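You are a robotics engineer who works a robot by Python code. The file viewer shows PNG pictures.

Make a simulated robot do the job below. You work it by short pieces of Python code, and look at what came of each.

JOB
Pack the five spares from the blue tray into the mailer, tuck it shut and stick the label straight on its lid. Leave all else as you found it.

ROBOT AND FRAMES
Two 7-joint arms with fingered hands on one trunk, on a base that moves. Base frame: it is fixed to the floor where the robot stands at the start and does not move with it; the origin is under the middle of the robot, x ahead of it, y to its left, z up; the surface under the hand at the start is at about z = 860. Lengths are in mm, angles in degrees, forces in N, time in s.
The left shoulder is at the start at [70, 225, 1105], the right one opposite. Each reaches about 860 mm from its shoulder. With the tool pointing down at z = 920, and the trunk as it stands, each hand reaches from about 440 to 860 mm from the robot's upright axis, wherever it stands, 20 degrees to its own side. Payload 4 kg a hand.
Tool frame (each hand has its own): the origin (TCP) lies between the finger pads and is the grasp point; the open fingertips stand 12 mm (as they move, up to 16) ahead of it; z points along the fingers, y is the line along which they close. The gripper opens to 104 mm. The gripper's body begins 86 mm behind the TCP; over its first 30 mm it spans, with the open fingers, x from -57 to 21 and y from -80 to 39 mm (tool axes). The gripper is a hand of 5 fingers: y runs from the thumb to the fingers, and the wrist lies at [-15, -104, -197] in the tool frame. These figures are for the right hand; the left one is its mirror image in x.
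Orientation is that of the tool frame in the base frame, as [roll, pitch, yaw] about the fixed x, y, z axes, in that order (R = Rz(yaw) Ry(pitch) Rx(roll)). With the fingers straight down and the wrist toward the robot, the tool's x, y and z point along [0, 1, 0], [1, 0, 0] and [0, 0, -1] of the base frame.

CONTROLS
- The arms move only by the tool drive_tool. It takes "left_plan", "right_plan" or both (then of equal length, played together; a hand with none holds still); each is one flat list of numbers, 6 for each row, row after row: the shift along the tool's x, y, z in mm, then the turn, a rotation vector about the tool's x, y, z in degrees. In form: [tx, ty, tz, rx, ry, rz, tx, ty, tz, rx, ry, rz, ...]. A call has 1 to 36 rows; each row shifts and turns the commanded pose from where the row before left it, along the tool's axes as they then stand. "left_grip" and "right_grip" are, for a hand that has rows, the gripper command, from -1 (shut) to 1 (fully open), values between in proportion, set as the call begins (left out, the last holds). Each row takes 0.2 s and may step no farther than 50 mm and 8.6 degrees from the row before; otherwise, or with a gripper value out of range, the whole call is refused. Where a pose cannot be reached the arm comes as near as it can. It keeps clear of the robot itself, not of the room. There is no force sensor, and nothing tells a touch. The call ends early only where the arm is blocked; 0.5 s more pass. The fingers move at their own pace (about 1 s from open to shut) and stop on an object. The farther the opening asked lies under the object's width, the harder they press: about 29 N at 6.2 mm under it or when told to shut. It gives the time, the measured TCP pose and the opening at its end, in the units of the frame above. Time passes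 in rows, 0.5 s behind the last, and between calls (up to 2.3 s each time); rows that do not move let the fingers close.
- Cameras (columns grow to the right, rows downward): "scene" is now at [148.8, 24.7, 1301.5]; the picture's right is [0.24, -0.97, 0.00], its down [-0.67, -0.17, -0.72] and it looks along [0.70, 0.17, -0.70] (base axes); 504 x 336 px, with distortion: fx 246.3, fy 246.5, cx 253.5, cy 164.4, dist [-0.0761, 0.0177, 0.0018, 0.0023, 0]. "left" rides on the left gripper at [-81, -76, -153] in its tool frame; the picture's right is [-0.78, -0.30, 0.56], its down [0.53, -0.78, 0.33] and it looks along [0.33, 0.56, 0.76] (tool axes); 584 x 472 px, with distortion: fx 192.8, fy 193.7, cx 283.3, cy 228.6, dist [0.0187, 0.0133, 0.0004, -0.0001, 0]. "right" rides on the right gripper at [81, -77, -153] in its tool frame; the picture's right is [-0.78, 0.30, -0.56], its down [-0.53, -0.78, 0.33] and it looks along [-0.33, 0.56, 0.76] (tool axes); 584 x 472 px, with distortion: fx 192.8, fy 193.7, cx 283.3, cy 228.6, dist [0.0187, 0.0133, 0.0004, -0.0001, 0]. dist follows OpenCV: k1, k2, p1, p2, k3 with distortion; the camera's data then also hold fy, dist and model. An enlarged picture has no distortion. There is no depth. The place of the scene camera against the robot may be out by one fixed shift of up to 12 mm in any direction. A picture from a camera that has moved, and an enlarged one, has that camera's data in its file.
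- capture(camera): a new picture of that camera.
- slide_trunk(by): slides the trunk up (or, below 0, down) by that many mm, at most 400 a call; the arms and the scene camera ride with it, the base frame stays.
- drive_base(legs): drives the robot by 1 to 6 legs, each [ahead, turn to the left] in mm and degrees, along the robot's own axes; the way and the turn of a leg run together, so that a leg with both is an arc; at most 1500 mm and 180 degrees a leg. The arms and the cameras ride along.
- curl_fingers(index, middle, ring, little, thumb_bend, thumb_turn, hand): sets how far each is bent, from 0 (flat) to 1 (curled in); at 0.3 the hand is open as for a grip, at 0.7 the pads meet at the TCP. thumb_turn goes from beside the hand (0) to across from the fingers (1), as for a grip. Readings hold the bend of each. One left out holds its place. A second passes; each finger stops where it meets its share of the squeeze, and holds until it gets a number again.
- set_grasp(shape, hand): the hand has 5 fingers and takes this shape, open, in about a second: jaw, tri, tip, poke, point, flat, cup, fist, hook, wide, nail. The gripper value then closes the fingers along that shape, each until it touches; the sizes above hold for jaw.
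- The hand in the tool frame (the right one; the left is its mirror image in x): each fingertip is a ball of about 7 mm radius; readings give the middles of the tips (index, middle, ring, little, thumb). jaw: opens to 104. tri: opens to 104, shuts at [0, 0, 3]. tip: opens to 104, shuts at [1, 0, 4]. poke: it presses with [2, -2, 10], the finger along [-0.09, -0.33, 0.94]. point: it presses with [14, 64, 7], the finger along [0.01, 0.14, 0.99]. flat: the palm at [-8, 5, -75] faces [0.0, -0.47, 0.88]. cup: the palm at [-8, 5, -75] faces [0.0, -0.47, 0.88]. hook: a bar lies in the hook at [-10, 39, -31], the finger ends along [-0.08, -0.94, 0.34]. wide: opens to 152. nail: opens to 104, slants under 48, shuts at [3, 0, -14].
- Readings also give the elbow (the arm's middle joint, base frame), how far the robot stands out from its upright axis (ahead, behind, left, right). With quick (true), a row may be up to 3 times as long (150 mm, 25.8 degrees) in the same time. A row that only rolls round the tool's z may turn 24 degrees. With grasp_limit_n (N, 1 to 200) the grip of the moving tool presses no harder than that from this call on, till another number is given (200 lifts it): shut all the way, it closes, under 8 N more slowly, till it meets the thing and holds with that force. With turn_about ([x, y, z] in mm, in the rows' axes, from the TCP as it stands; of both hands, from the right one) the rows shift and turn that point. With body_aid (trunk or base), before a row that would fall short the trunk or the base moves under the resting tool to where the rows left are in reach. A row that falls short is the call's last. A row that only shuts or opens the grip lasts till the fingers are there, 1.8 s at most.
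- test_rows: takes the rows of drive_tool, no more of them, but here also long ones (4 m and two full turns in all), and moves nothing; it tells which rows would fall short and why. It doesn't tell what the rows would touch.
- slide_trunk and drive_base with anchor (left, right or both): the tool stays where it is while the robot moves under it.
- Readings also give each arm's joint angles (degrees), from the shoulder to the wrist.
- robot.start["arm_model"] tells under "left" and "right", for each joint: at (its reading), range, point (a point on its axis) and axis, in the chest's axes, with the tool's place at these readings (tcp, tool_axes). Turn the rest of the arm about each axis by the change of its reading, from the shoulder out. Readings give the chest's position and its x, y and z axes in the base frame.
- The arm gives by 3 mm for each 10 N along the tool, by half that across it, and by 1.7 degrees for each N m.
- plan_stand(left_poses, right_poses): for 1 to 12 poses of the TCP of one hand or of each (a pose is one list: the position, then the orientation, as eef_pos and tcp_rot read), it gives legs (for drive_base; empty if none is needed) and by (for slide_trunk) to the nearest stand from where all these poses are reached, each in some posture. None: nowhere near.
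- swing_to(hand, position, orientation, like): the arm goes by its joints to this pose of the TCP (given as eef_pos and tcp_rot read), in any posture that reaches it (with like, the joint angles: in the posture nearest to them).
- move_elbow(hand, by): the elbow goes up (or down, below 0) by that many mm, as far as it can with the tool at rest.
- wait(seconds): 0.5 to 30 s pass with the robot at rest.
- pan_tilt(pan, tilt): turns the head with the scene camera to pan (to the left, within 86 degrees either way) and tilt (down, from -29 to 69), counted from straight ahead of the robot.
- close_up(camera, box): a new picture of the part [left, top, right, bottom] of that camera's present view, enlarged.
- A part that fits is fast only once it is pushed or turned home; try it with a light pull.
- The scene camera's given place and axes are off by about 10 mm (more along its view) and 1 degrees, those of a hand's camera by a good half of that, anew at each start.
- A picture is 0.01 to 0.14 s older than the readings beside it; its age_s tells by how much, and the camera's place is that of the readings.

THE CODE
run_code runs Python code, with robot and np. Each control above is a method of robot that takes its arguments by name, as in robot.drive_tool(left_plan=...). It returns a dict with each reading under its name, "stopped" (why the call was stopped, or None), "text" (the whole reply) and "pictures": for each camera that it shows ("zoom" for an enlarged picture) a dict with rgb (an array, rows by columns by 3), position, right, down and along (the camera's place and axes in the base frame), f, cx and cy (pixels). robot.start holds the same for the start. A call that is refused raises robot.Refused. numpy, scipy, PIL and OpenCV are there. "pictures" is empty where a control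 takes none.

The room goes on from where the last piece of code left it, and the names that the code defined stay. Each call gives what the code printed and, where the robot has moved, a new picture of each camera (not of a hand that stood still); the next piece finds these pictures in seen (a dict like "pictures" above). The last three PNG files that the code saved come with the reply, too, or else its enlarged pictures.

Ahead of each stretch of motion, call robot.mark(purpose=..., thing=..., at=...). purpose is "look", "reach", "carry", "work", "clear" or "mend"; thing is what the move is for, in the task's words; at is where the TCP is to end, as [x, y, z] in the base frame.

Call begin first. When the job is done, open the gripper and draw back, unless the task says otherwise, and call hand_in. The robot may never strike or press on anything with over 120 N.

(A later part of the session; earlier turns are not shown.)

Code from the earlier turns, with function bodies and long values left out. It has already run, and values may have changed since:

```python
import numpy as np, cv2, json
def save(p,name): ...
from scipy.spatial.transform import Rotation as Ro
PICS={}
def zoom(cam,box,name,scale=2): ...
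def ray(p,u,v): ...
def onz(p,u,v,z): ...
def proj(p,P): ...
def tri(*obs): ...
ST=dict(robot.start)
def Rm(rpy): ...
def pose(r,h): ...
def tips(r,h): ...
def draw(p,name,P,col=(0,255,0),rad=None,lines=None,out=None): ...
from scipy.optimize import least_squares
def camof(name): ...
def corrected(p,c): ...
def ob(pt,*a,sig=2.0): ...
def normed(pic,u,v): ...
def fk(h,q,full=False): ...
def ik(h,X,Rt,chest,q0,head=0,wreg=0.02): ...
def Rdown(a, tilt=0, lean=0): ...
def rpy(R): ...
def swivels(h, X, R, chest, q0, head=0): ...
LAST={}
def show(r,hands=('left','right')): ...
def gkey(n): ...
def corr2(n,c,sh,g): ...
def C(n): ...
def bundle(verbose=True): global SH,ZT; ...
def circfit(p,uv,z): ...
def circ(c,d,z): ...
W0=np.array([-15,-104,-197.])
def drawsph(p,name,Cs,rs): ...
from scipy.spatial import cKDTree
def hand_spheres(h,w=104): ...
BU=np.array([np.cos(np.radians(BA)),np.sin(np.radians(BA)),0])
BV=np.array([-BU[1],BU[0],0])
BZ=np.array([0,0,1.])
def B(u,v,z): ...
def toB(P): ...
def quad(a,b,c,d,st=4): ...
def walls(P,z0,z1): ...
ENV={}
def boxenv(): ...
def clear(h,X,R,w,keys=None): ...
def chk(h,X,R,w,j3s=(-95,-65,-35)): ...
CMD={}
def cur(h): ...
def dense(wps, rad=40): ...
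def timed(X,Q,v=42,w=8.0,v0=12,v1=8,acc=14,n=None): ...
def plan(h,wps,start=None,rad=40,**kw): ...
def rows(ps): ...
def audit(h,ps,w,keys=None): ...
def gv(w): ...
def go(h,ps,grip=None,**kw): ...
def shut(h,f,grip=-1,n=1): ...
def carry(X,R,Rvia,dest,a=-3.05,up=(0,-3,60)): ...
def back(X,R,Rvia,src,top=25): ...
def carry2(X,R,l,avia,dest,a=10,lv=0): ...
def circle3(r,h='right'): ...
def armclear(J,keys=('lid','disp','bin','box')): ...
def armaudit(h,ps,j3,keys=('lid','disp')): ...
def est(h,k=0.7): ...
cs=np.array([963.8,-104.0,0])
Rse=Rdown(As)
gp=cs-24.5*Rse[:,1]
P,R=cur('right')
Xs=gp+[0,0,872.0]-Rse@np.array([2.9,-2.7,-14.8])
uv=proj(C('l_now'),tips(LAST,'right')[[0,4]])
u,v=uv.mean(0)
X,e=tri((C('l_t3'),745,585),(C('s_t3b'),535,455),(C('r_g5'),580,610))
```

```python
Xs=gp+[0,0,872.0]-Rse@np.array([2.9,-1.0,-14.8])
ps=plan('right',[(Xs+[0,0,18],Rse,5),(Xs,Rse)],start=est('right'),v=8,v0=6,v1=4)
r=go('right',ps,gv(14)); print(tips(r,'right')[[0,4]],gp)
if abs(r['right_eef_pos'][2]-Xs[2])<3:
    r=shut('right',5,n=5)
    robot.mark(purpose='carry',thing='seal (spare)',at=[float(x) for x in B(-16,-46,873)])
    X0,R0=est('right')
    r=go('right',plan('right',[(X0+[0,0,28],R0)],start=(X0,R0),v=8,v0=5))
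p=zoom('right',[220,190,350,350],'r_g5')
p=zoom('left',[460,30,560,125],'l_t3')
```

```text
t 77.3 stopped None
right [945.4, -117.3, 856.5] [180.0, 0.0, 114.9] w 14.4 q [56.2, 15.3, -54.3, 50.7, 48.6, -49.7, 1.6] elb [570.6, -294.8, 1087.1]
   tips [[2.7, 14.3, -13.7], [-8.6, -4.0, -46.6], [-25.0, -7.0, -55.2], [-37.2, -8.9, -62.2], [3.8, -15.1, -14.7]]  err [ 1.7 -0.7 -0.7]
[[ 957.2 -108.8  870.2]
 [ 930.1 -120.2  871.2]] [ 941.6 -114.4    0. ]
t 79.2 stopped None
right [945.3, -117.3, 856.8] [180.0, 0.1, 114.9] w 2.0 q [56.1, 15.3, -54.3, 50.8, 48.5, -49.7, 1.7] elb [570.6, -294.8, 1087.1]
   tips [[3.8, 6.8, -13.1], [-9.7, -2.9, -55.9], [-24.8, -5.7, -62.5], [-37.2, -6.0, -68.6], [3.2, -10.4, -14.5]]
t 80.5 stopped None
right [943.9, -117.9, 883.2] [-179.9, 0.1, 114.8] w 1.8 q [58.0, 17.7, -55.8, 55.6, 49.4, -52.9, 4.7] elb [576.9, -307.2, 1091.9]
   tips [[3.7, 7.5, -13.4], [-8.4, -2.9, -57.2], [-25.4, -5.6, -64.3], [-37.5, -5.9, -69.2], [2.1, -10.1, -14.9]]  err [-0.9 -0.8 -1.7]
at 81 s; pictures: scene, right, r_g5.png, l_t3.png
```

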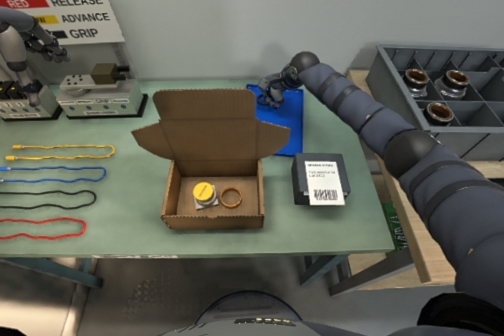

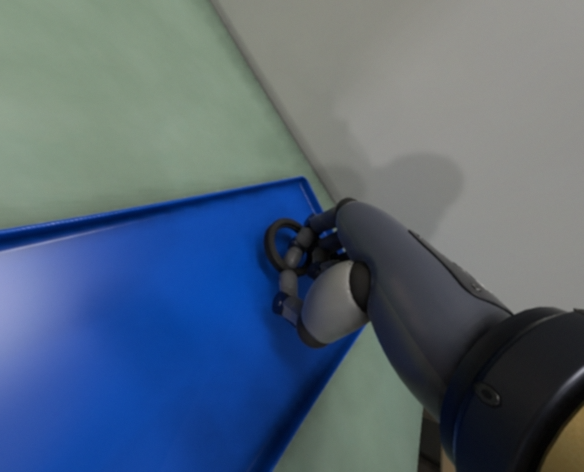

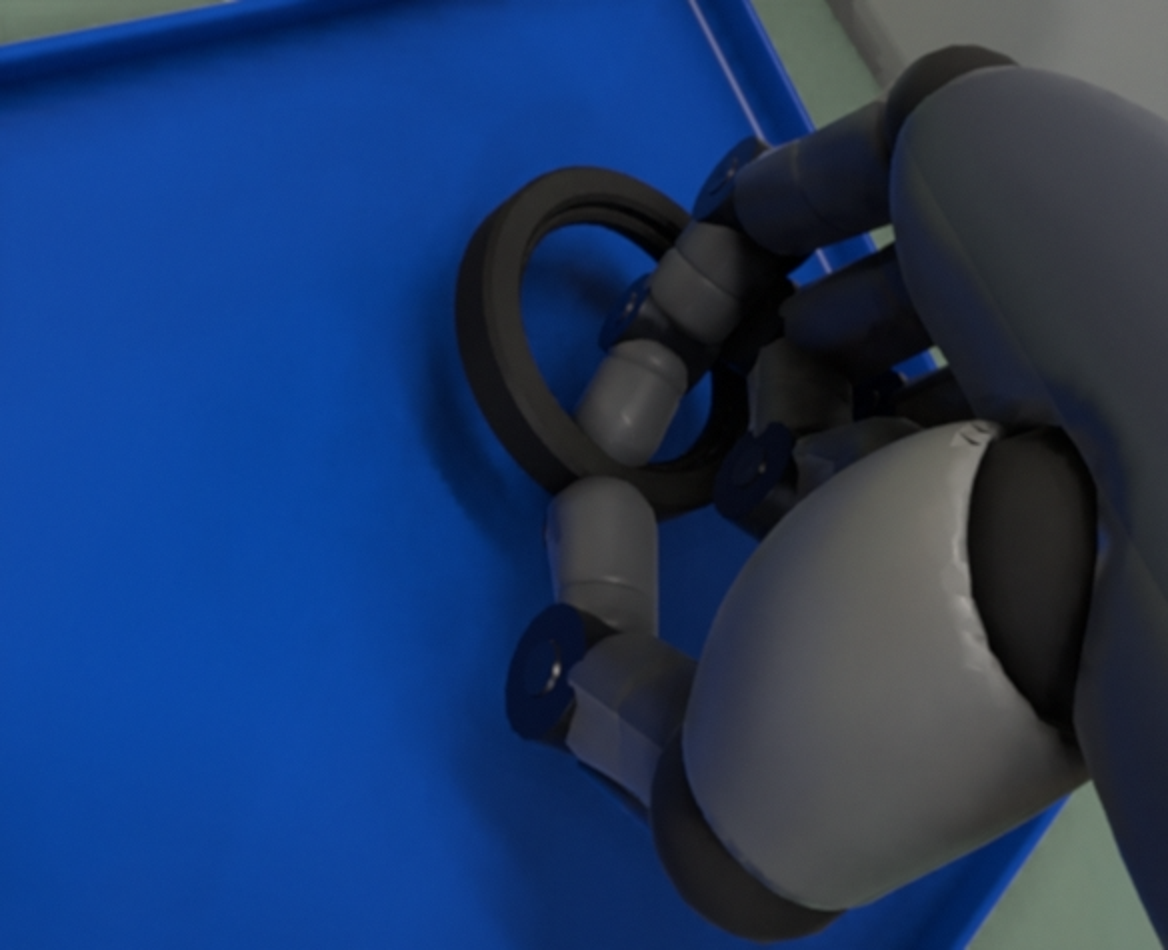

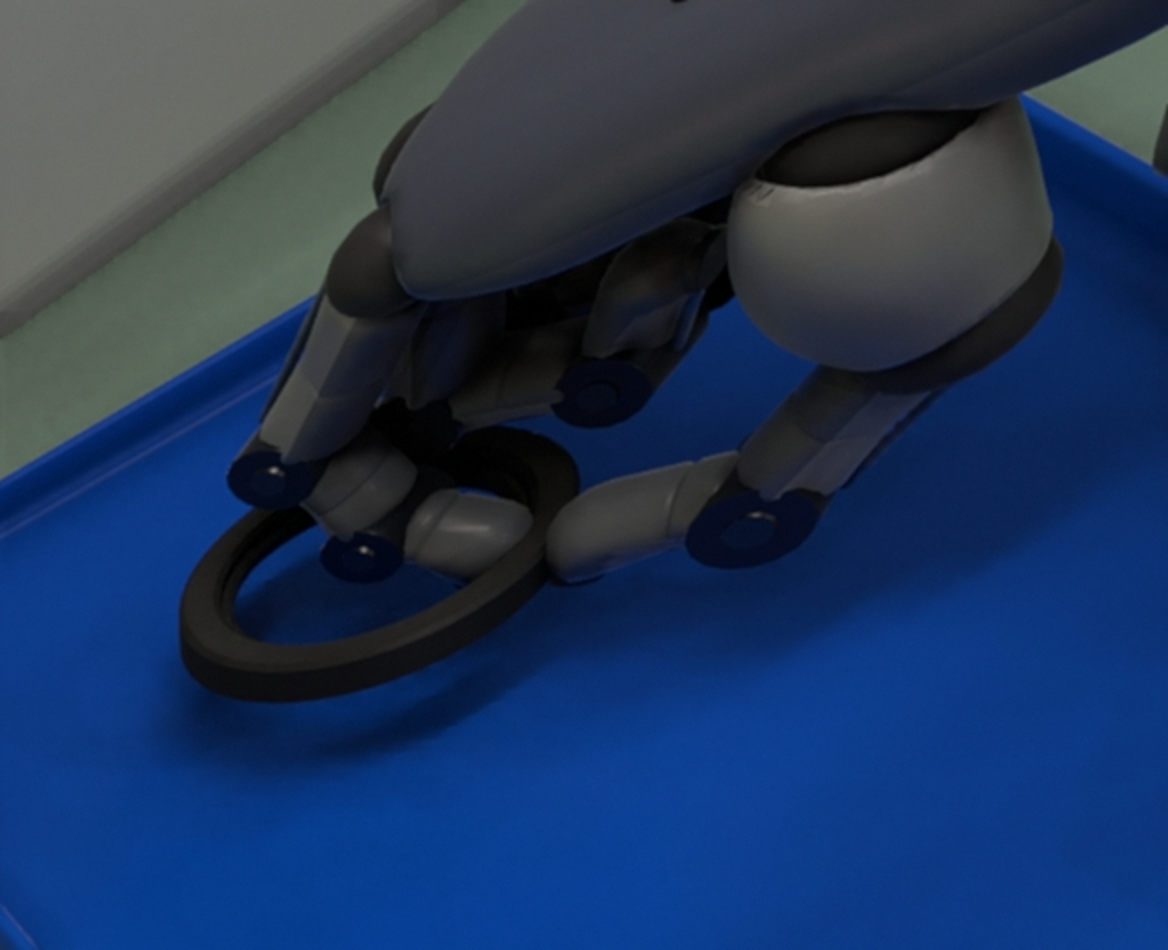

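```python
P,R=cur('right')
def fitring(sets,c0,n0):
    def f(x):
        n=Ro.from_rotvec([x[3],x[4],0]).apply(n0); r=[]
        for p,uv,rad in sets:
            for u,v in uv:
                o,d=ray(p,u,v); X=o+d*((x[:3]-o)@n)/(d@n); r.append(np.linalg.norm(X-x[:3])-rad)
        return r
    s=least_squares(f,np.r_[c0,0,0]); return s.x[:3],Ro.from_rotvec([s.x[3],s.x[4],0]).apply(n0),np.round(s.fun,1)
c,n,e=fitring([(C('r_g5'),[(484,290),(500,215),(578,167),(650,186),(505,385),(560,460)],28.5),(C('l_t3'),[(180,618),(200,560),(250,513),(215,662),(290,671),(400,632),(480,580),(576,468),(505,427)],28.5)],P+R@np.array([3,22,-17]),np.array([0,0,1.]))
print(R.T@(c-P),R.T@n,n,e)
SEc,SEn=R.T@(c-P),R.T@n
def hand_nail(h,w=4):
    c,r=hand_spheres_tri(h,20); return c,r
```

```text
[  7.   24.3 -14.8] [ 0.   0.1 -1. ] [0.1 0.1 1. ] [ 2.5  1.5 -0.6 -2.4  3.8  3.6  0.4  1.1  0.4 -0.5 -1.1 -4.4 -5.8 -0.3
 -0.7]
at 81 s; pictures: none, as the robot has not moved
```

```python
p=zoom('scene',[248,72,296,112],'s_t3b')
best=None
for n0 in ([0,0,1.],[0.3,0.3,1],[-0.3,-0.3,1],[0.3,-0.3,1],[-0.3,0.3,1]):
    n0=np.array(n0)/np.linalg.norm(n0)
    c,n,e=fitring([(C('r_g5'),[(484,290),(500,215),(578,167),(650,186),(505,385),(560,460)],28.5),(C('l_t3'),[(180,618),(200,560),(250,513),(215,662),(290,671),(400,632),(480,580),(505,427)],28.5)],P+R@np.array([3,22,-17]),n0)
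    print(R.T@(c-P),np.round(R.T@n,2).tolist(),e)
    if best is None or np.linalg.norm(e)<best[0]: best=(np.linalg.norm(e),c,n)
_,c,n=best
def ring3(c,n,rad):
    a=np.cross(n,[1,0,0]);a/=np.linalg.norm(a);b=np.cross(n,a);t=np.linspace(0,2*np.pi,50); return c+rad*(np.outer(np.cos(t),a)+np.outer(np.sin(t),b))
for k,o in (('r_g5','o1'),('l_t3','o2'),('s_t3b','o3')): draw(C(k),o,tips(LAST,'right')[[0,4]],rad=7,lines=[ring3(c,n,28.5),ring3(c-9*n,n,28.5)])
```

```text
[  7.   24.1 -14.9] [0.04, 0.13, -0.99] [ 2.5  1.5 -0.6 -2.4  3.8  3.6  0.5  1.2  0.4 -0.4 -1.  -4.4 -5.8 -0.8]
[  7.   24.1 -14.9] [0.04, 0.13, -0.99] [ 2.5  1.5 -0.6 -2.4  3.8  3.6  0.5  1.2  0.4 -0.4 -1.  -4.4 -5.8 -0.8]
[  7.   24.1 -14.9] [0.04, 0.13, -0.99] [ 2.5  1.5 -0.6 -2.4  3.8  3.6  0.5  1.2  0.4 -0.4 -1.  -4.4 -5.8 -0.8]
[  7.   24.1 -14.9] [0.04, 0.13, -0.99] [ 2.5  1.5 -0.6 -2.4  3.8  3.6  0.5  1.2  0.4 -0.4 -1.  -4.4 -5.8 -0.8]
[  7.   24.1 -14.9] [0.04, 0.13, -0.99] [ 2.5  1.5 -0.6 -2.4  3.8  3.6  0.5  1.2  0.4 -0.4 -1.  -4.4 -5.8 -0.8]
at 81 s; pictures: o1.png, o2.png, o3.png
```

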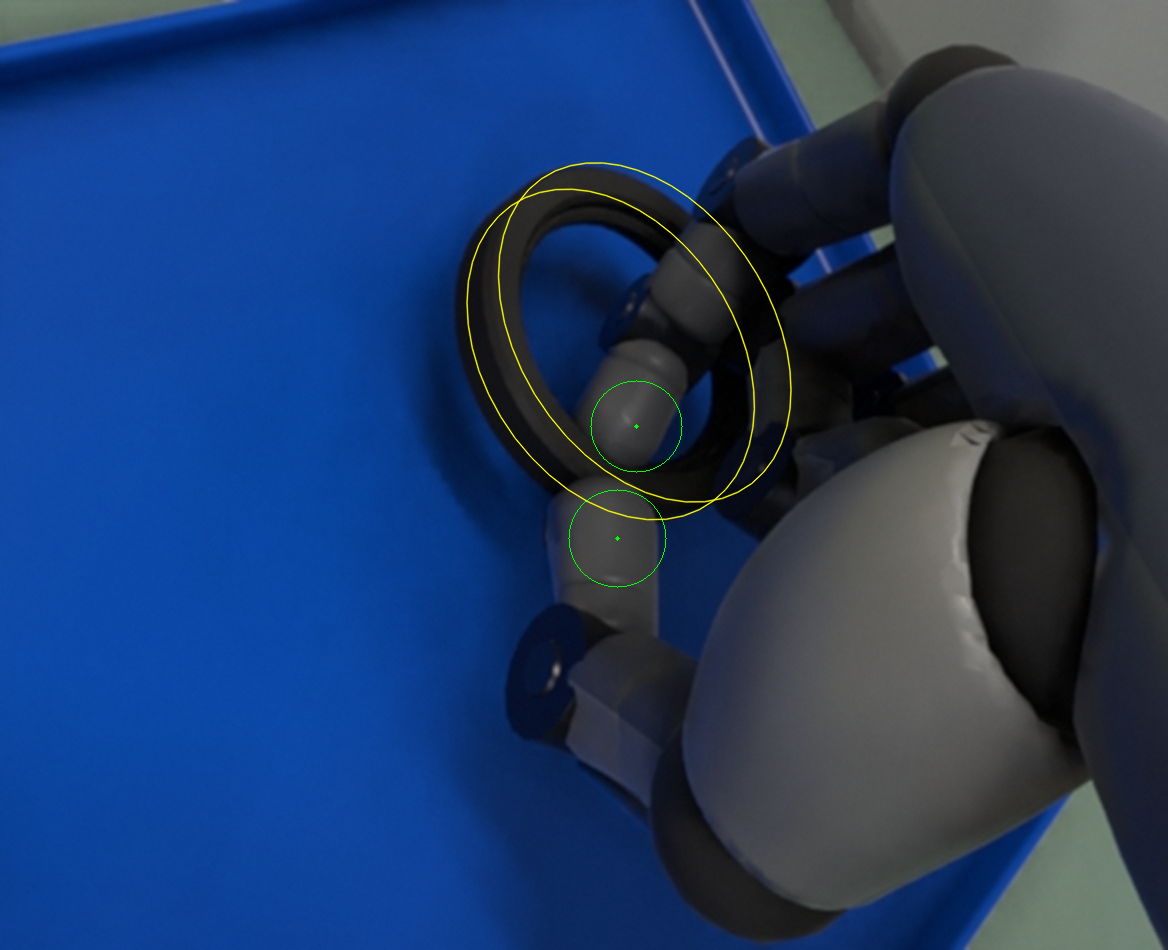

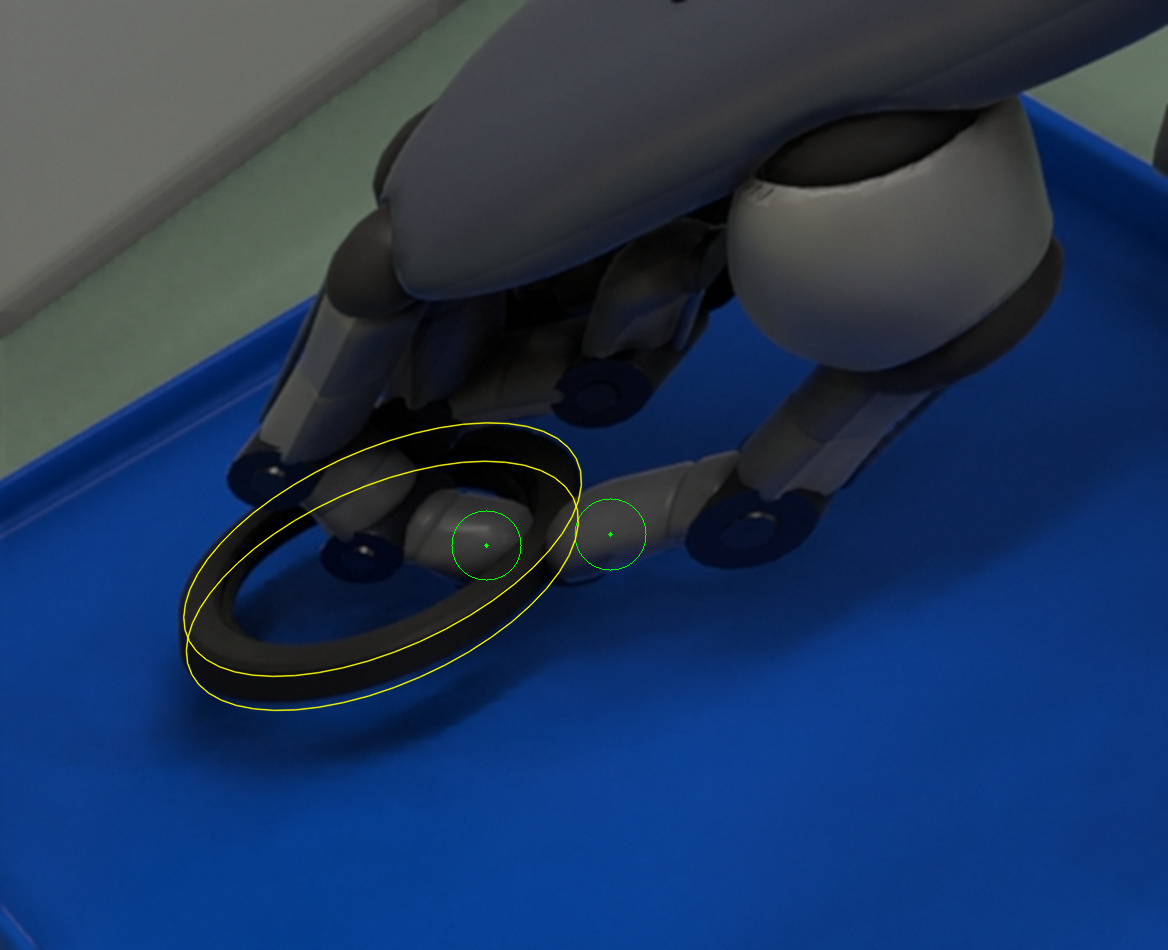

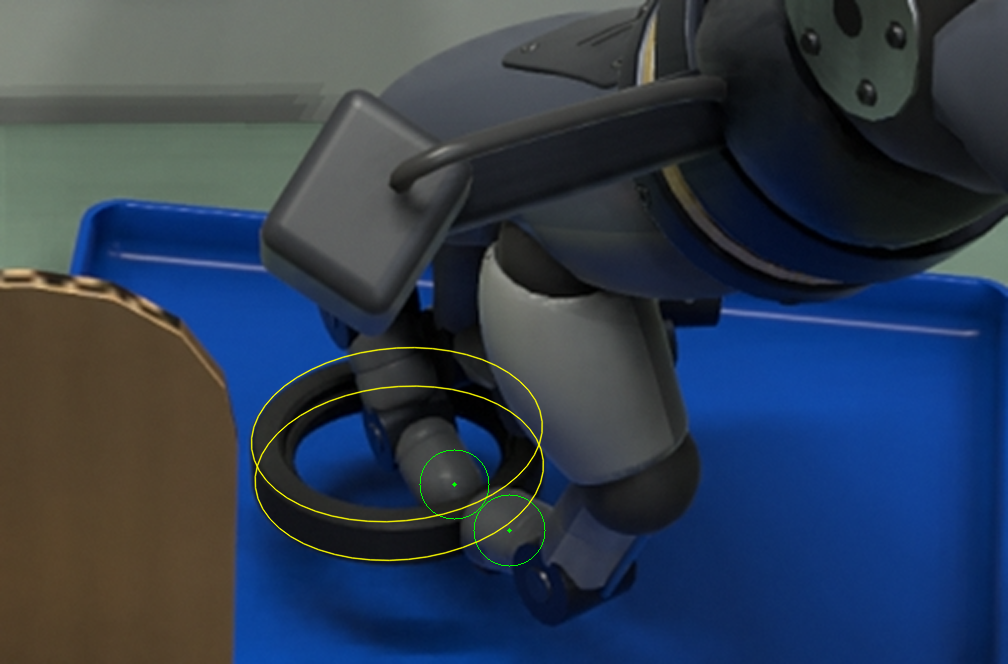

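```python
Rp=Rdown(30); Xp=B(7,-34,889.8)-Rp@np.array([6.5,23,-15]); print(Xp,toB(Xp))
X0,R0=est('right')
wp=[(X0+[0,0,40],R0,30),((735,-232,985),Rdown(45),70),((598,-205,980),Rdown(55),70),(B(-24,-70,968),Rdown(38),40),(Xp+[0,0,62],Rp,25),(Xp,Rp)]
pc=plan('right',wp,start=(X0,R0),v=40,v1=4)
audit('right',pc,50); print([clear('right',X,R,50,['lid','box']) for X,R in pc[-9:]])
ENVc=np.vstack([ENV[k] for k in ('lid','box','disp')]);tr_=cKDTree(ENVc)
print('ring clearance',[round(tr_.query(ring3(X+R@np.array([6.5,23,-8]),R[:,2],29))[0].min()) for X,R in pc])
```

```text
[617.9  -0.8 874.8] [ -8.7 -52.  874.8]
19 rows {'box': (5, 'row', 18, 'sph', 26), 'lid': (21, 'row', 17, 'sph', 24), 'disp': (29, 'row', 12, 'sph', 18), 'tray': (56, 'row', 0, 'sph', 19), 'bin': (147, 'row', 8, 'sph', 2)}
   every row is in reach
[{'lid': (49, 22), 'box': (98, 17)}, {'lid': (45, 24), 'box': (64, 17)}, {'lid': (29, 24), 'box': (32, 17)}, {'lid': (31, 24), 'box': (19, 18)}, {'lid': (32, 24), 'box': (16, 16)}, {'lid': (25, 24), 'box': (16, 16)}, {'lid': (21, 24), 'box': (7, 26)}, {'lid': (22, 24), 'box': (5, 26)}, {'lid': (26, 24), 'box': (5, 26)}]
ring clearance [224, 224, 207, 171, 137, 106, 79, 59, 54, 50, 49, 52, 50, 43, 41, 37, 35, 33, 33, 33]
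at 81 s; pictures: scene
```

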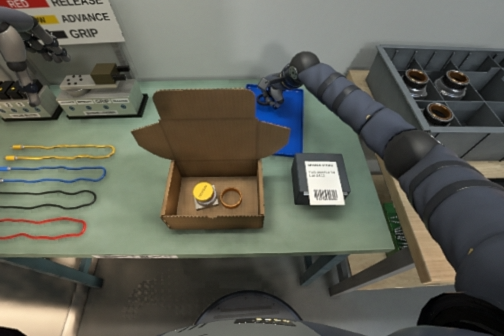

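```python
r=go('right',pc)
p=zoom('right',[200,170,360,350],'r_p5')
```

```text
t 84.8 stopped None
right [619.3, 1.4, 875.5] [-179.7, -0.2, 120.4] w 1.9 q [31.7, 26.8, -68.0, 123.3, 14.4, -80.9, 46.4] elb [462.3, -357.5, 1001.4]
   tips [[3.7, 5.8, -13.8], [-8.4, -2.9, -57.2], [-25.4, -5.6, -64.3], [-37.5, -5.9, -69.2], [4.0, -10.7, -15.1]]  err [1.4 2.2 0.7]
at 85 s; pictures: scene, right, r_p5.png
```

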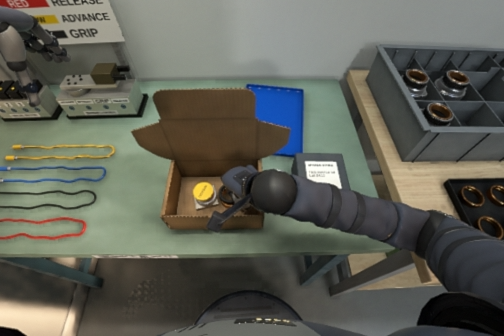

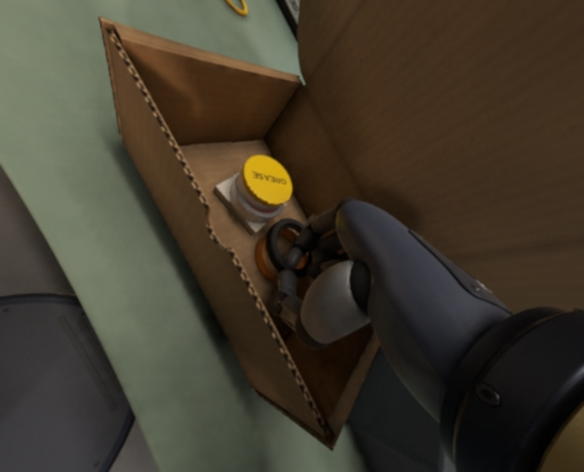

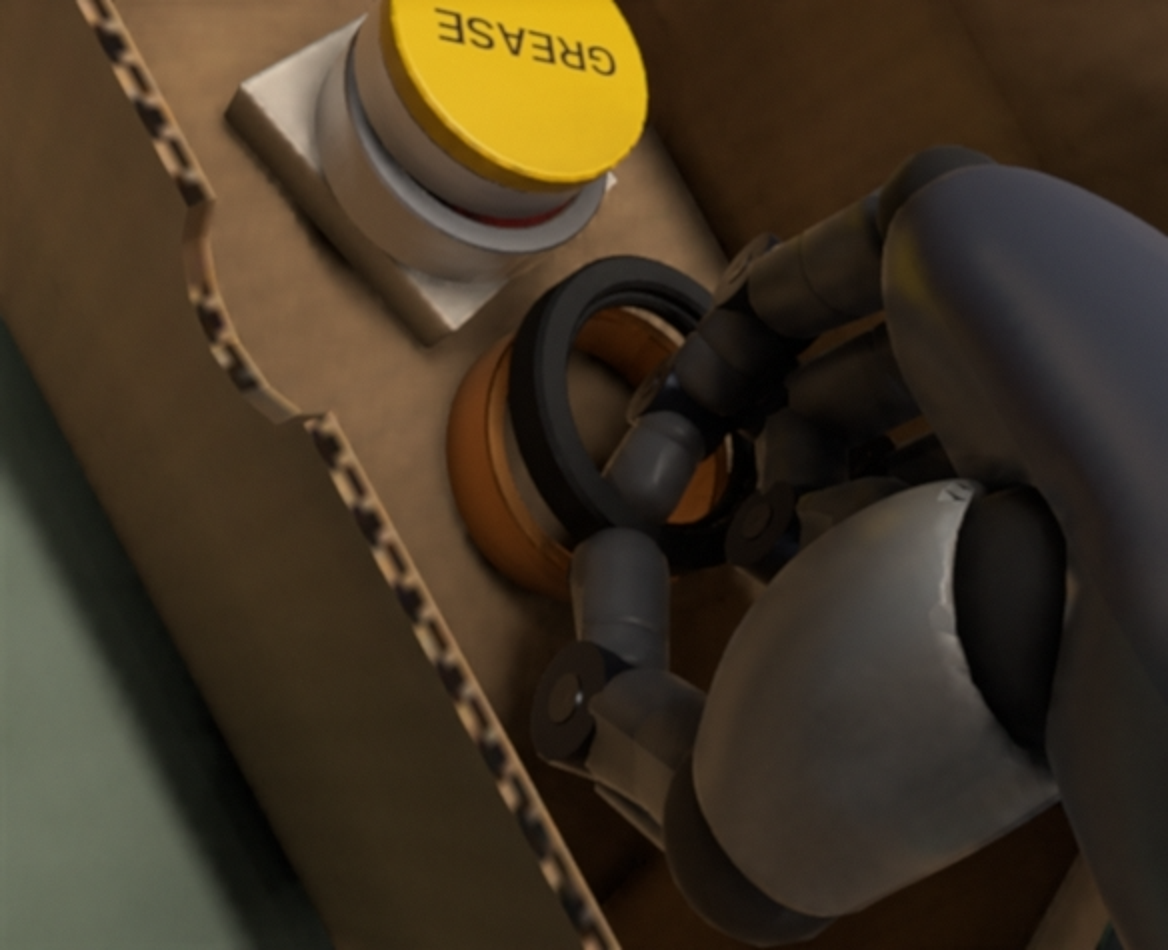

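```python
def onplane(p,u,v,P0,n):
    o,d=ray(p,u,v); return o+d*((P0-o)@n)/(d@n)
PL=B(70.5,0,0)
Sb=C('s_box');Lb=C('l_box');Rb_=C('r_box')
def pr(nm,p,uvs): print(nm,[np.round(toB(onplane(p,u,v,PL,BU))[1:]-[0,0],1).tolist() for u,v in uvs])
pr('tuck top',Sb,[(385,54),(500,62),(635,76)])
pr('tuck sides',Sb,[(352,85),(350,168),(664,105),(643,205)])
pr('tuck crease',Sb,[(420,181),(560,198)])
pr('left wing outline',Lb,[(320,443),(280,462),(230,471),(170,466),(118,449),(50,343),(186,92),(178,62)])
pr('left crease',Lb,[(190,100),(255,272),(318,435)])
pr('right wing outline',Rb_,[(795,546),(850,572),(900,583),(950,582),(1006,570),(1075,465),(918,195),(927,160)])
pr('right crease',Rb_,[(915,200),(850,385),(793,540)])
pr('hinge',Rb_,[(300,140),(500,305),(700,465)]); pr('hinge',Lb,[(400,392),(600,238),(800,90)])
S1=C('s_b1')
print('side wall inner top',[np.round(toB(onz(S1,u,v,939)),1).tolist() for u,v in [(366,341),(327,557),(706,336),(715,551)]])
print('front wall',[np.round(toB(onz(S1,u,v,938.5)),1).tolist() for u,v in [(420,560),(420,567),(640,557),(640,563)]])
p=zoom('left',[384,100,584,380],'l_b2')
```

```text
tuck top [[71.8, 1149.8], [4.2, 1151.1], [-70.9, 1150.4]]
tuck sides [[91.4, 1131.4], [91.5, 1082.4], [-89.8, 1137.3], [-92.3, 1081.6]]
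tuck crease [[45.1, 1079.6], [-43.1, 1079.7]]
left wing outline [[98.7, 942.0], [115.4, 947.1], [134.0, 959.3], [152.9, 979.5], [166.0, 1000.3], [166.0, 1047.5], [98.5, 1072.0], [97.6, 1078.9]]
left crease [[98.2, 1069.8], [98.5, 1017.0], [98.4, 945.9]]
right wing outline [[-99.4, 943.8], [-120.4, 951.9], [-137.5, 964.2], [-151.9, 980.6], [-165.2, 1001.5], [-164.6, 1048.4], [-97.8, 1071.8], [-96.9, 1079.6]]
right crease [[-97.5, 1070.3], [-98.1, 1014.5], [-98.1, 945.6]]
hinge [[74.6, 942.9], [12.0, 942.9], [-60.5, 944.8]]
hinge [[64.7, 937.6], [-12.8, 937.4], [-78.0, 935.1]]
side wall inner top [[68.3, 101.7, 939.0], [-68.0, 99.8, 939.0], [69.3, -100.8, 939.0], [-67.8, -101.4, 939.0]]
front wall [[-70.2, 51.7, 938.5], [-74.0, 51.2, 938.5], [-70.3, -62.3, 938.5], [-73.6, -62.3, 938.5]]
at 85 s; pictures: l_b2.png
```

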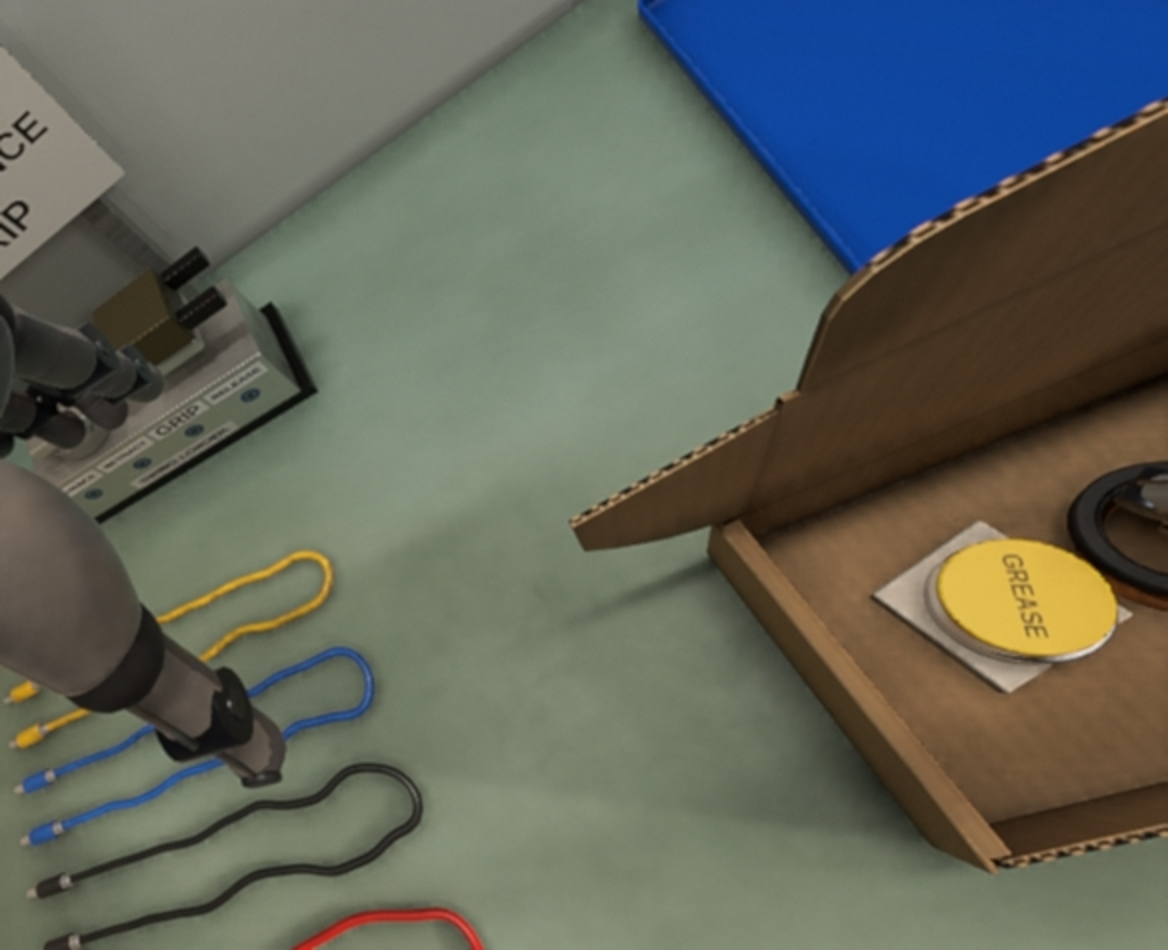

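```python
HU,HZ,LL,WV=72.0,939.5,140.0,98.0
def lidax(th):  # th: 0 upright, 90 shut. returns along-lid and inner-face normal
    t=np.radians(th); return -np.sin(t)*BU+np.cos(t)*BZ, -np.cos(t)*BU-np.sin(t)*BZ
def lidpt(th,s,v,n=0): a,b=lidax(th); return B(HU,v,HZ)+a*s+b*n
def flappt(th,ph,d,v,n=0): a,b=lidax(th+ph); return lidpt(th,LL,v)+a*d+b*n
def wingpt(th,ph,sd,s,w,n=0):
    a,b=lidax(th); t=np.radians(ph); e=sd*BV*np.cos(t)+b*np.sin(t); no=sd*BV*np.sin(t)-b*np.cos(t)
    return lidpt(th,s,sd*WV)+e*w+no*n
def Rzy(z,y):
    z=np.array(z,float);z/=np.linalg.norm(z);y=np.array(y,float);y=y-z*(y@z);y/=np.linalg.norm(y);return np.stack([np.cross(y,z),y,z],1)
def pinchpose(th,ph,d=42,v=15,extra=0):
    a,b=lidax(th+ph+extra); R=Rzy(-a,-b); return flappt(th,ph,d,v)-R@np.array([0,0,3.5]),R
def wingR_(sd,tilt=18,yaw=0): 
    return Rzy((-sd*BV*np.cos(np.radians(yaw))+BU*np.sin(np.radians(yaw)))*np.cos(np.radians(tilt))-BZ*np.sin(np.radians(tilt)),BU)
def wingpose(sd,ph,th=0,s=78,w=53,n=8.5,R=None):
    R=wingR_(sd) if R is None else R
    return wingpt(th,ph,sd,s,w,n)-R@np.array([-sd*5.6,58.2,3]),R
Rlab=Rzy([np.cos(np.radians(-4.6)),np.sin(np.radians(-4.6)),0],[0,0,1])
for bx,dz in [(70,150),(70,50),(20,80)]:
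    ch=np.array([bx,0,1105.+dz]);print('---',bx,dz)
    for nm,h,(X,R) in [('flap%d'%p,'left',pinchpose(-p*0.08,p*1.08)) for p in (0,25,50,75,100)]+[('wing%d'%p,h,wingpose(sd,p)) for h,sd in (('right',-1),('left',1)) for p in (0,60,120)]+[('label','right',(np.array([578,-197,934.]),Rlab)),('label on lid','right',(B(-50,0,950),Rlab))]:
        o=swivels(h,X,R,ch,ST[h+'_joint angles'])
        print(nm,h,np.round(X),'wrist',np.round(X+R@(W0*[1 if h=='right' else -1,1,1])),[(int(q[2]),int(q[3]),int(q[5]),int(e[2])) for q,e in o[::2]])
```

```text
--- 70 150
flap0 left [ 702.   62. 1125.] wrist [ 599.   82. 1322.] [(-110, 88, -62, 1367), (-80, 88, -81, 1265), (-50, 88, -98, 1163), (-20, 88, -108, 1089)]
flap25 left [ 688.   63. 1121.] wrist [ 511.   87. 1255.] [(-110, 111, -68, 1334), (-80, 111, -80, 1215), (-50, 111, -88, 1094), (-20, 110, -88, 1004)]
flap50 left [ 677.   63. 1108.] wrist [ 460.   90. 1155.] [(-110, 118, -84, 1251), (-80, 118, -78, 1132), (-50, 118, -69, 1016), (-20, 118, -50, 946)]
flap75 left [ 673.   63. 1091.] wrist [ 457.   90. 1041.] [(-110, 108, -91, 1160), (-80, 108, -73, 1061), (-50, 108, -49, 973), (-20, 108, -14, 929)]
flap100 left [ 677.   63. 1070.] wrist [502.  88. 934.] [(-110, 83, -100, 1100), (-80, 83, -81, 1026), (-50, 83, -61, 963), (-20, 83, 45, 933)]
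wing0 right [ 643. -106. 1013.] wrist [ 529. -292. 1060.] [(-110, 100, 13, 1207), (-80, 100, -3, 1147), (-50, 100, -16, 1079), (-20, 100, -38, 995), (10, 100, -70, 942)]
wing60 right [ 594.  -84. 1013.] wrist [ 480. -270. 1060.] [(-110, 111, 15, 1203), (-80, 111, -4, 1144), (-50, 111, -13, 1078), (-20, 111, -36, 988), (10, 111, -72, 930)]
wing120 right [ 589.  -31. 1013.] wrist [ 475. -217. 1060.] [(-110, 112, 21, 1193), (-65, 112, -13, 1086), (-35, 112, -28, 1002), (-5, 112, -58, 929)]
wing0 left [ 660.  205. 1013.] wrist [ 566.  402. 1060.] [(-110, 84, 30, 1214), (-50, 84, -34, 1110), (-20, 84, -48, 1038), (10, 84, -73, 974)]
wing60 left [ 609.  188. 1013.] wrist [ 515.  386. 1060.] [(-110, 97, 24, 1217), (-50, 97, -26, 1124), (-20, 97, -40, 1047), (10, 97, -70, 958)]
wing120 left [ 598.  136. 1013.] wrist [ 504.  333. 1060.] [(-110, 103, 16, 1212), (-65, 103, -15, 1136), (-35, 103, -27, 1068), (-5, 103, -54, 973)]
label right [ 578. -197.  934.] wrist [ 380. -196.  830.] [(-110, 87, -109, 1048), (-80, 87, -92, 1006), (-50, 87, -74, 965), (-20, 87, -57, 933)]
label on lid right [579.  53. 950.] wrist [382.  54. 846.] [(-110, 68, -109, 1009), (-80, 68, -89, 955), (-50, 68, -71, 932)]
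--- 70 50
flap0 left [ 702.   62. 1125.] wrist [ 599.   82. 1322.] [(-110, 82, -66, 1321), (-80, 82, -85, 1230), (-50, 82, -103, 1138)]
flap25 left [ 688.   63. 1121.] wrist [ 511.   87. 1255.] [(-110, 108, -65, 1305), (-80, 108, -82, 1193), (-50, 108, -95, 1074), (-20, 108, -101, 975)]
flap50 left [ 677.   63. 1108.] wrist [ 460.   90. 1155.] [(-110, 121, -81, 1239), (-80, 121, -83, 1113), (-50, 121, -81, 982), (-20, 121, -68, 886)]
flap75 left [ 673.   63. 1091.] wrist [ 457.   90. 1041.] [(-110, 118, -92, 1138), (-80, 118, -77, 1020), (-50, 118, -56, 908), (-20, 118, -24, 842)]
flap100 left [ 677.   63. 1070.] wrist [502.  88. 934.] [(-110, 98, -98, 1064), (-80, 99, -76, 969), (-50, 99, -53, 883), (-20, 99, -28, 837)]
wing0 right [ 643. -106. 1013.] wrist [ 529. -292. 1060.] [(-110, 108, 3, 1154), (-80, 108, -9, 1093), (-50, 108, -23, 1023), (-20, 108, -45, 929), (10, 108, -79, 862)]
wing60 right [ 594.  -84. 1013.] wrist [ 480. -270. 1060.] [(-110, 119, 9, 1151), (-80, 119, -11, 1092), (-50, 119, -22, 1024), (-20, 119, -43, 922), (10, 119, -82, 847)]
wing120 right [ 589.  -31. 1013.] wrist [ 475. -217. 1060.] [(-95, 121, -18, 1113), (-65, 121, -23, 1036), (-35, 121, -39, 940), (-5, 121, -70, 845)]
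wing0 left [ 660.  205. 1013.] wrist [ 566.  402. 1060.] [(-80, 92, -28, 1106), (-50, 92, -35, 1052), (-20, 92, -49, 975), (10, 92, -78, 898)]
wing60 left [ 609.  188. 1013.] wrist [ 515.  386. 1060.] [(-80, 105, -21, 1114), (-50, 105, -27, 1068), (-20, 105, -41, 991), (10, 105, -75, 881)]
wing120 left [ 598.  136. 1013.] wrist [ 504.  333. 1060.] [(-95, 112, -10, 1129), (-65, 112, -17, 1080), (-35, 112, -29, 1013), (-5, 112, -58, 902)]
label right [ 578. -197.  934.] wrist [ 380. -196.  830.] [(-110, 108, -104, 1000), (-80, 108, -87, 948), (-50, 108, -68, 894), (-20, 108, -44, 841), (10, 108, -37, 847)]
label on lid right [579.  53. 950.] wrist [382.  54. 846.] [(-110, 89, -111, 958), (-80, 89, -84, 869), (-50, 89, -58, 829)]
--- 20 80
flap0 left [ 702.   62. 1125.] wrist [ 599.   82. 1322.] [(-110, 70, -63, 1322), (-80, 70, -80, 1240), (-50, 70, -95, 1159), (-20, 70, -104, 1102)]
flap25 left [ 688.   63. 1121.] wrist [ 511.   87. 1255.] [(-110, 98, -60, 1305), (-80, 98, -75, 1197), (-50, 98, -86, 1087), (-20, 98, -90, 1002)]
flap50 left [ 677.   63. 1108.] wrist [ 460.   90. 1155.] [(-110, 111, -74, 1241), (-80, 111, -74, 1122), (-50, 111, -70, 1004), (-20, 111, -59, 918)]
flap75 left [ 673.   63. 1091.] wrist [ 457.   90. 1041.] [(-110, 106, -85, 1151), (-80, 106, -70, 1043), (-50, 106, -50, 941), (-20, 106, -20, 879)]
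flap100 left [ 677.   63. 1070.] wrist [502.  88. 934.] [(-110, 84, -95, 1081), (-80, 84, -75, 996), (-50, 84, -55, 921), (-20, 84, -36, 880)]
wing0 right [ 643. -106. 1013.] wrist [ 529. -292. 1060.] [(-110, 95, 8, 1172), (-65, 95, -16, 1070), (-35, 95, -34, 991), (-5, 95, -60, 915)]
wing60 right [ 594.  -84. 1013.] wrist [ 480. -270. 1060.] [(-110, 107, 7, 1170), (-80, 107, -7, 1103), (-50, 107, -21, 1030), (-20, 107, -44, 936), (10, 107, -77, 885)]
wing120 right [ 589.  -31. 1013.] wrist [ 475. -217. 1060.] [(-95, 109, -11, 1128), (-65, 109, -18, 1049), (-35, 109, -36, 957), (-5, 109, -64, 882)]
wing0 left [ 660.  205. 1013.] wrist [ 566.  402. 1060.] [(-110, 77, 32, 1171), (-65, 77, -36, 1089), (-35, 77, -46, 1025), (-5, 77, -66, 959)]
wing60 left [ 609.  188. 1013.] wrist [ 515.  386. 1060.] [(-80, 92, -25, 1123), (-50, 92, -32, 1066), (-20, 92, -48, 988), (10, 92, -77, 914)]
wing120 left [ 598.  136. 1013.] wrist [ 504.  333. 1060.] [(-110, 99, 15, 1172), (-65, 99, -21, 1085), (-35, 99, -35, 1012), (-5, 99, -61, 922)]
label right [ 578. -197.  934.] wrist [ 380. -196.  830.] [(-110, 95, -103, 1022), (-80, 95, -85, 967), (-50, 95, -67, 912), (-20, 95, -46, 863)]
label on lid right [579.  53. 950.] wrist [382.  54. 846.] [(-110, 76, -106, 988), (-80, 76, -84, 911), (-50, 76, -62, 869)]
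at 85 s; pictures: none, as the robot has not moved
```

```python
robot.mark(purpose='clear',thing='seal (spare)',at=[445,-25,985])
r=robot.drive_tool(right_plan=[0.]*6,right_grip=gv(13)); show(r,('right',))
X0,R0=est('right')
ps=plan('right',[(X0+[0,0,70],R0,25),(np.array([606,-25,985.]),Rdown(40))],start=(X0,R0),v=36,v0=7)
audit('right',ps,40)
r=go('right',ps)
zoom('right',[150,150,370,350],'r_p6')
robot.mark(purpose='reach',thing='mailer (tuck flap and wings)',at=[446,-25,985])
r=robot.drive_base(legs=[[-160,0]]); show(r); print(r['chest position'],r['robot x, y, heading']); CMD.clear()
r=robot.set_grasp(shape='jaw',hand='right'); show(r,('right',))
zoom('scene',[130,30,350,190],'s_c0')
```

```text
t 86.1 stopped None
right [619.3, 1.3, 875.9] [-179.8, -0.2, 120.4] w 12.7 q [31.7, 26.8, -68.0, 123.4, 14.4, -80.9, 46.4] elb [462.3, -357.5, 1001.4]
5 rows {'box': (6, 'row', 0, 'sph', 26), 'lid': (20, 'row', 1, 'sph', 24), 'disp': (89, 'row', 0, 'sph', 6), 'tray': (113, 'row', 0, 'sph', 24), 'bin': (349, 'row', 5, 'sph', 0)}
   every row is in reach
t 87.6 stopped None
right [605.1, -23.7, 986.3] [179.6, -0.1, 129.8] w 12.7 q [42.0, 30.7, -58.8, 136.6, 34.8, -91.0, 40.1] elb [498.1, -379.4, 1043.8]
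   tips [[3.9, 14.2, -13.6], [-8.8, -4.0, -46.8], [-24.6, -7.1, -54.4], [-36.7, -9.1, -62.3], [3.3, -14.0, -15.2]]  err [-0.9  1.3  1.3]
t 89.6 stopped None
left [564.0, 307.4, 1179.8] [179.9, 0.0, 90.2] w 103.8 q [53.0, 46.6, -12.7, 119.6, 55.1, -115.3, 32.8] elb [332.2, 461.7, 1126.1]
right [446.8, -22.6, 985.9] [179.6, -0.2, 129.8] w 12.7 q [42.0, 30.5, -58.8, 136.6, 34.8, -91.2, 40.2] elb [344.2, -376.4, 1041.6]
[70.0, 0.3, 1253.6] [70.9, 1.9, 0.0]
t 90.5 stopped None
right [444.7, -22.7, 986.5] [179.8, -0.2, 129.9] w 95.0 q [42.0, 30.5, -58.8, 136.5, 34.8, -91.2, 40.2] elb [344.2, -376.4, 1041.6]
at 91 s; pictures: scene, right, left, r_p6.png, s_c0.png
```

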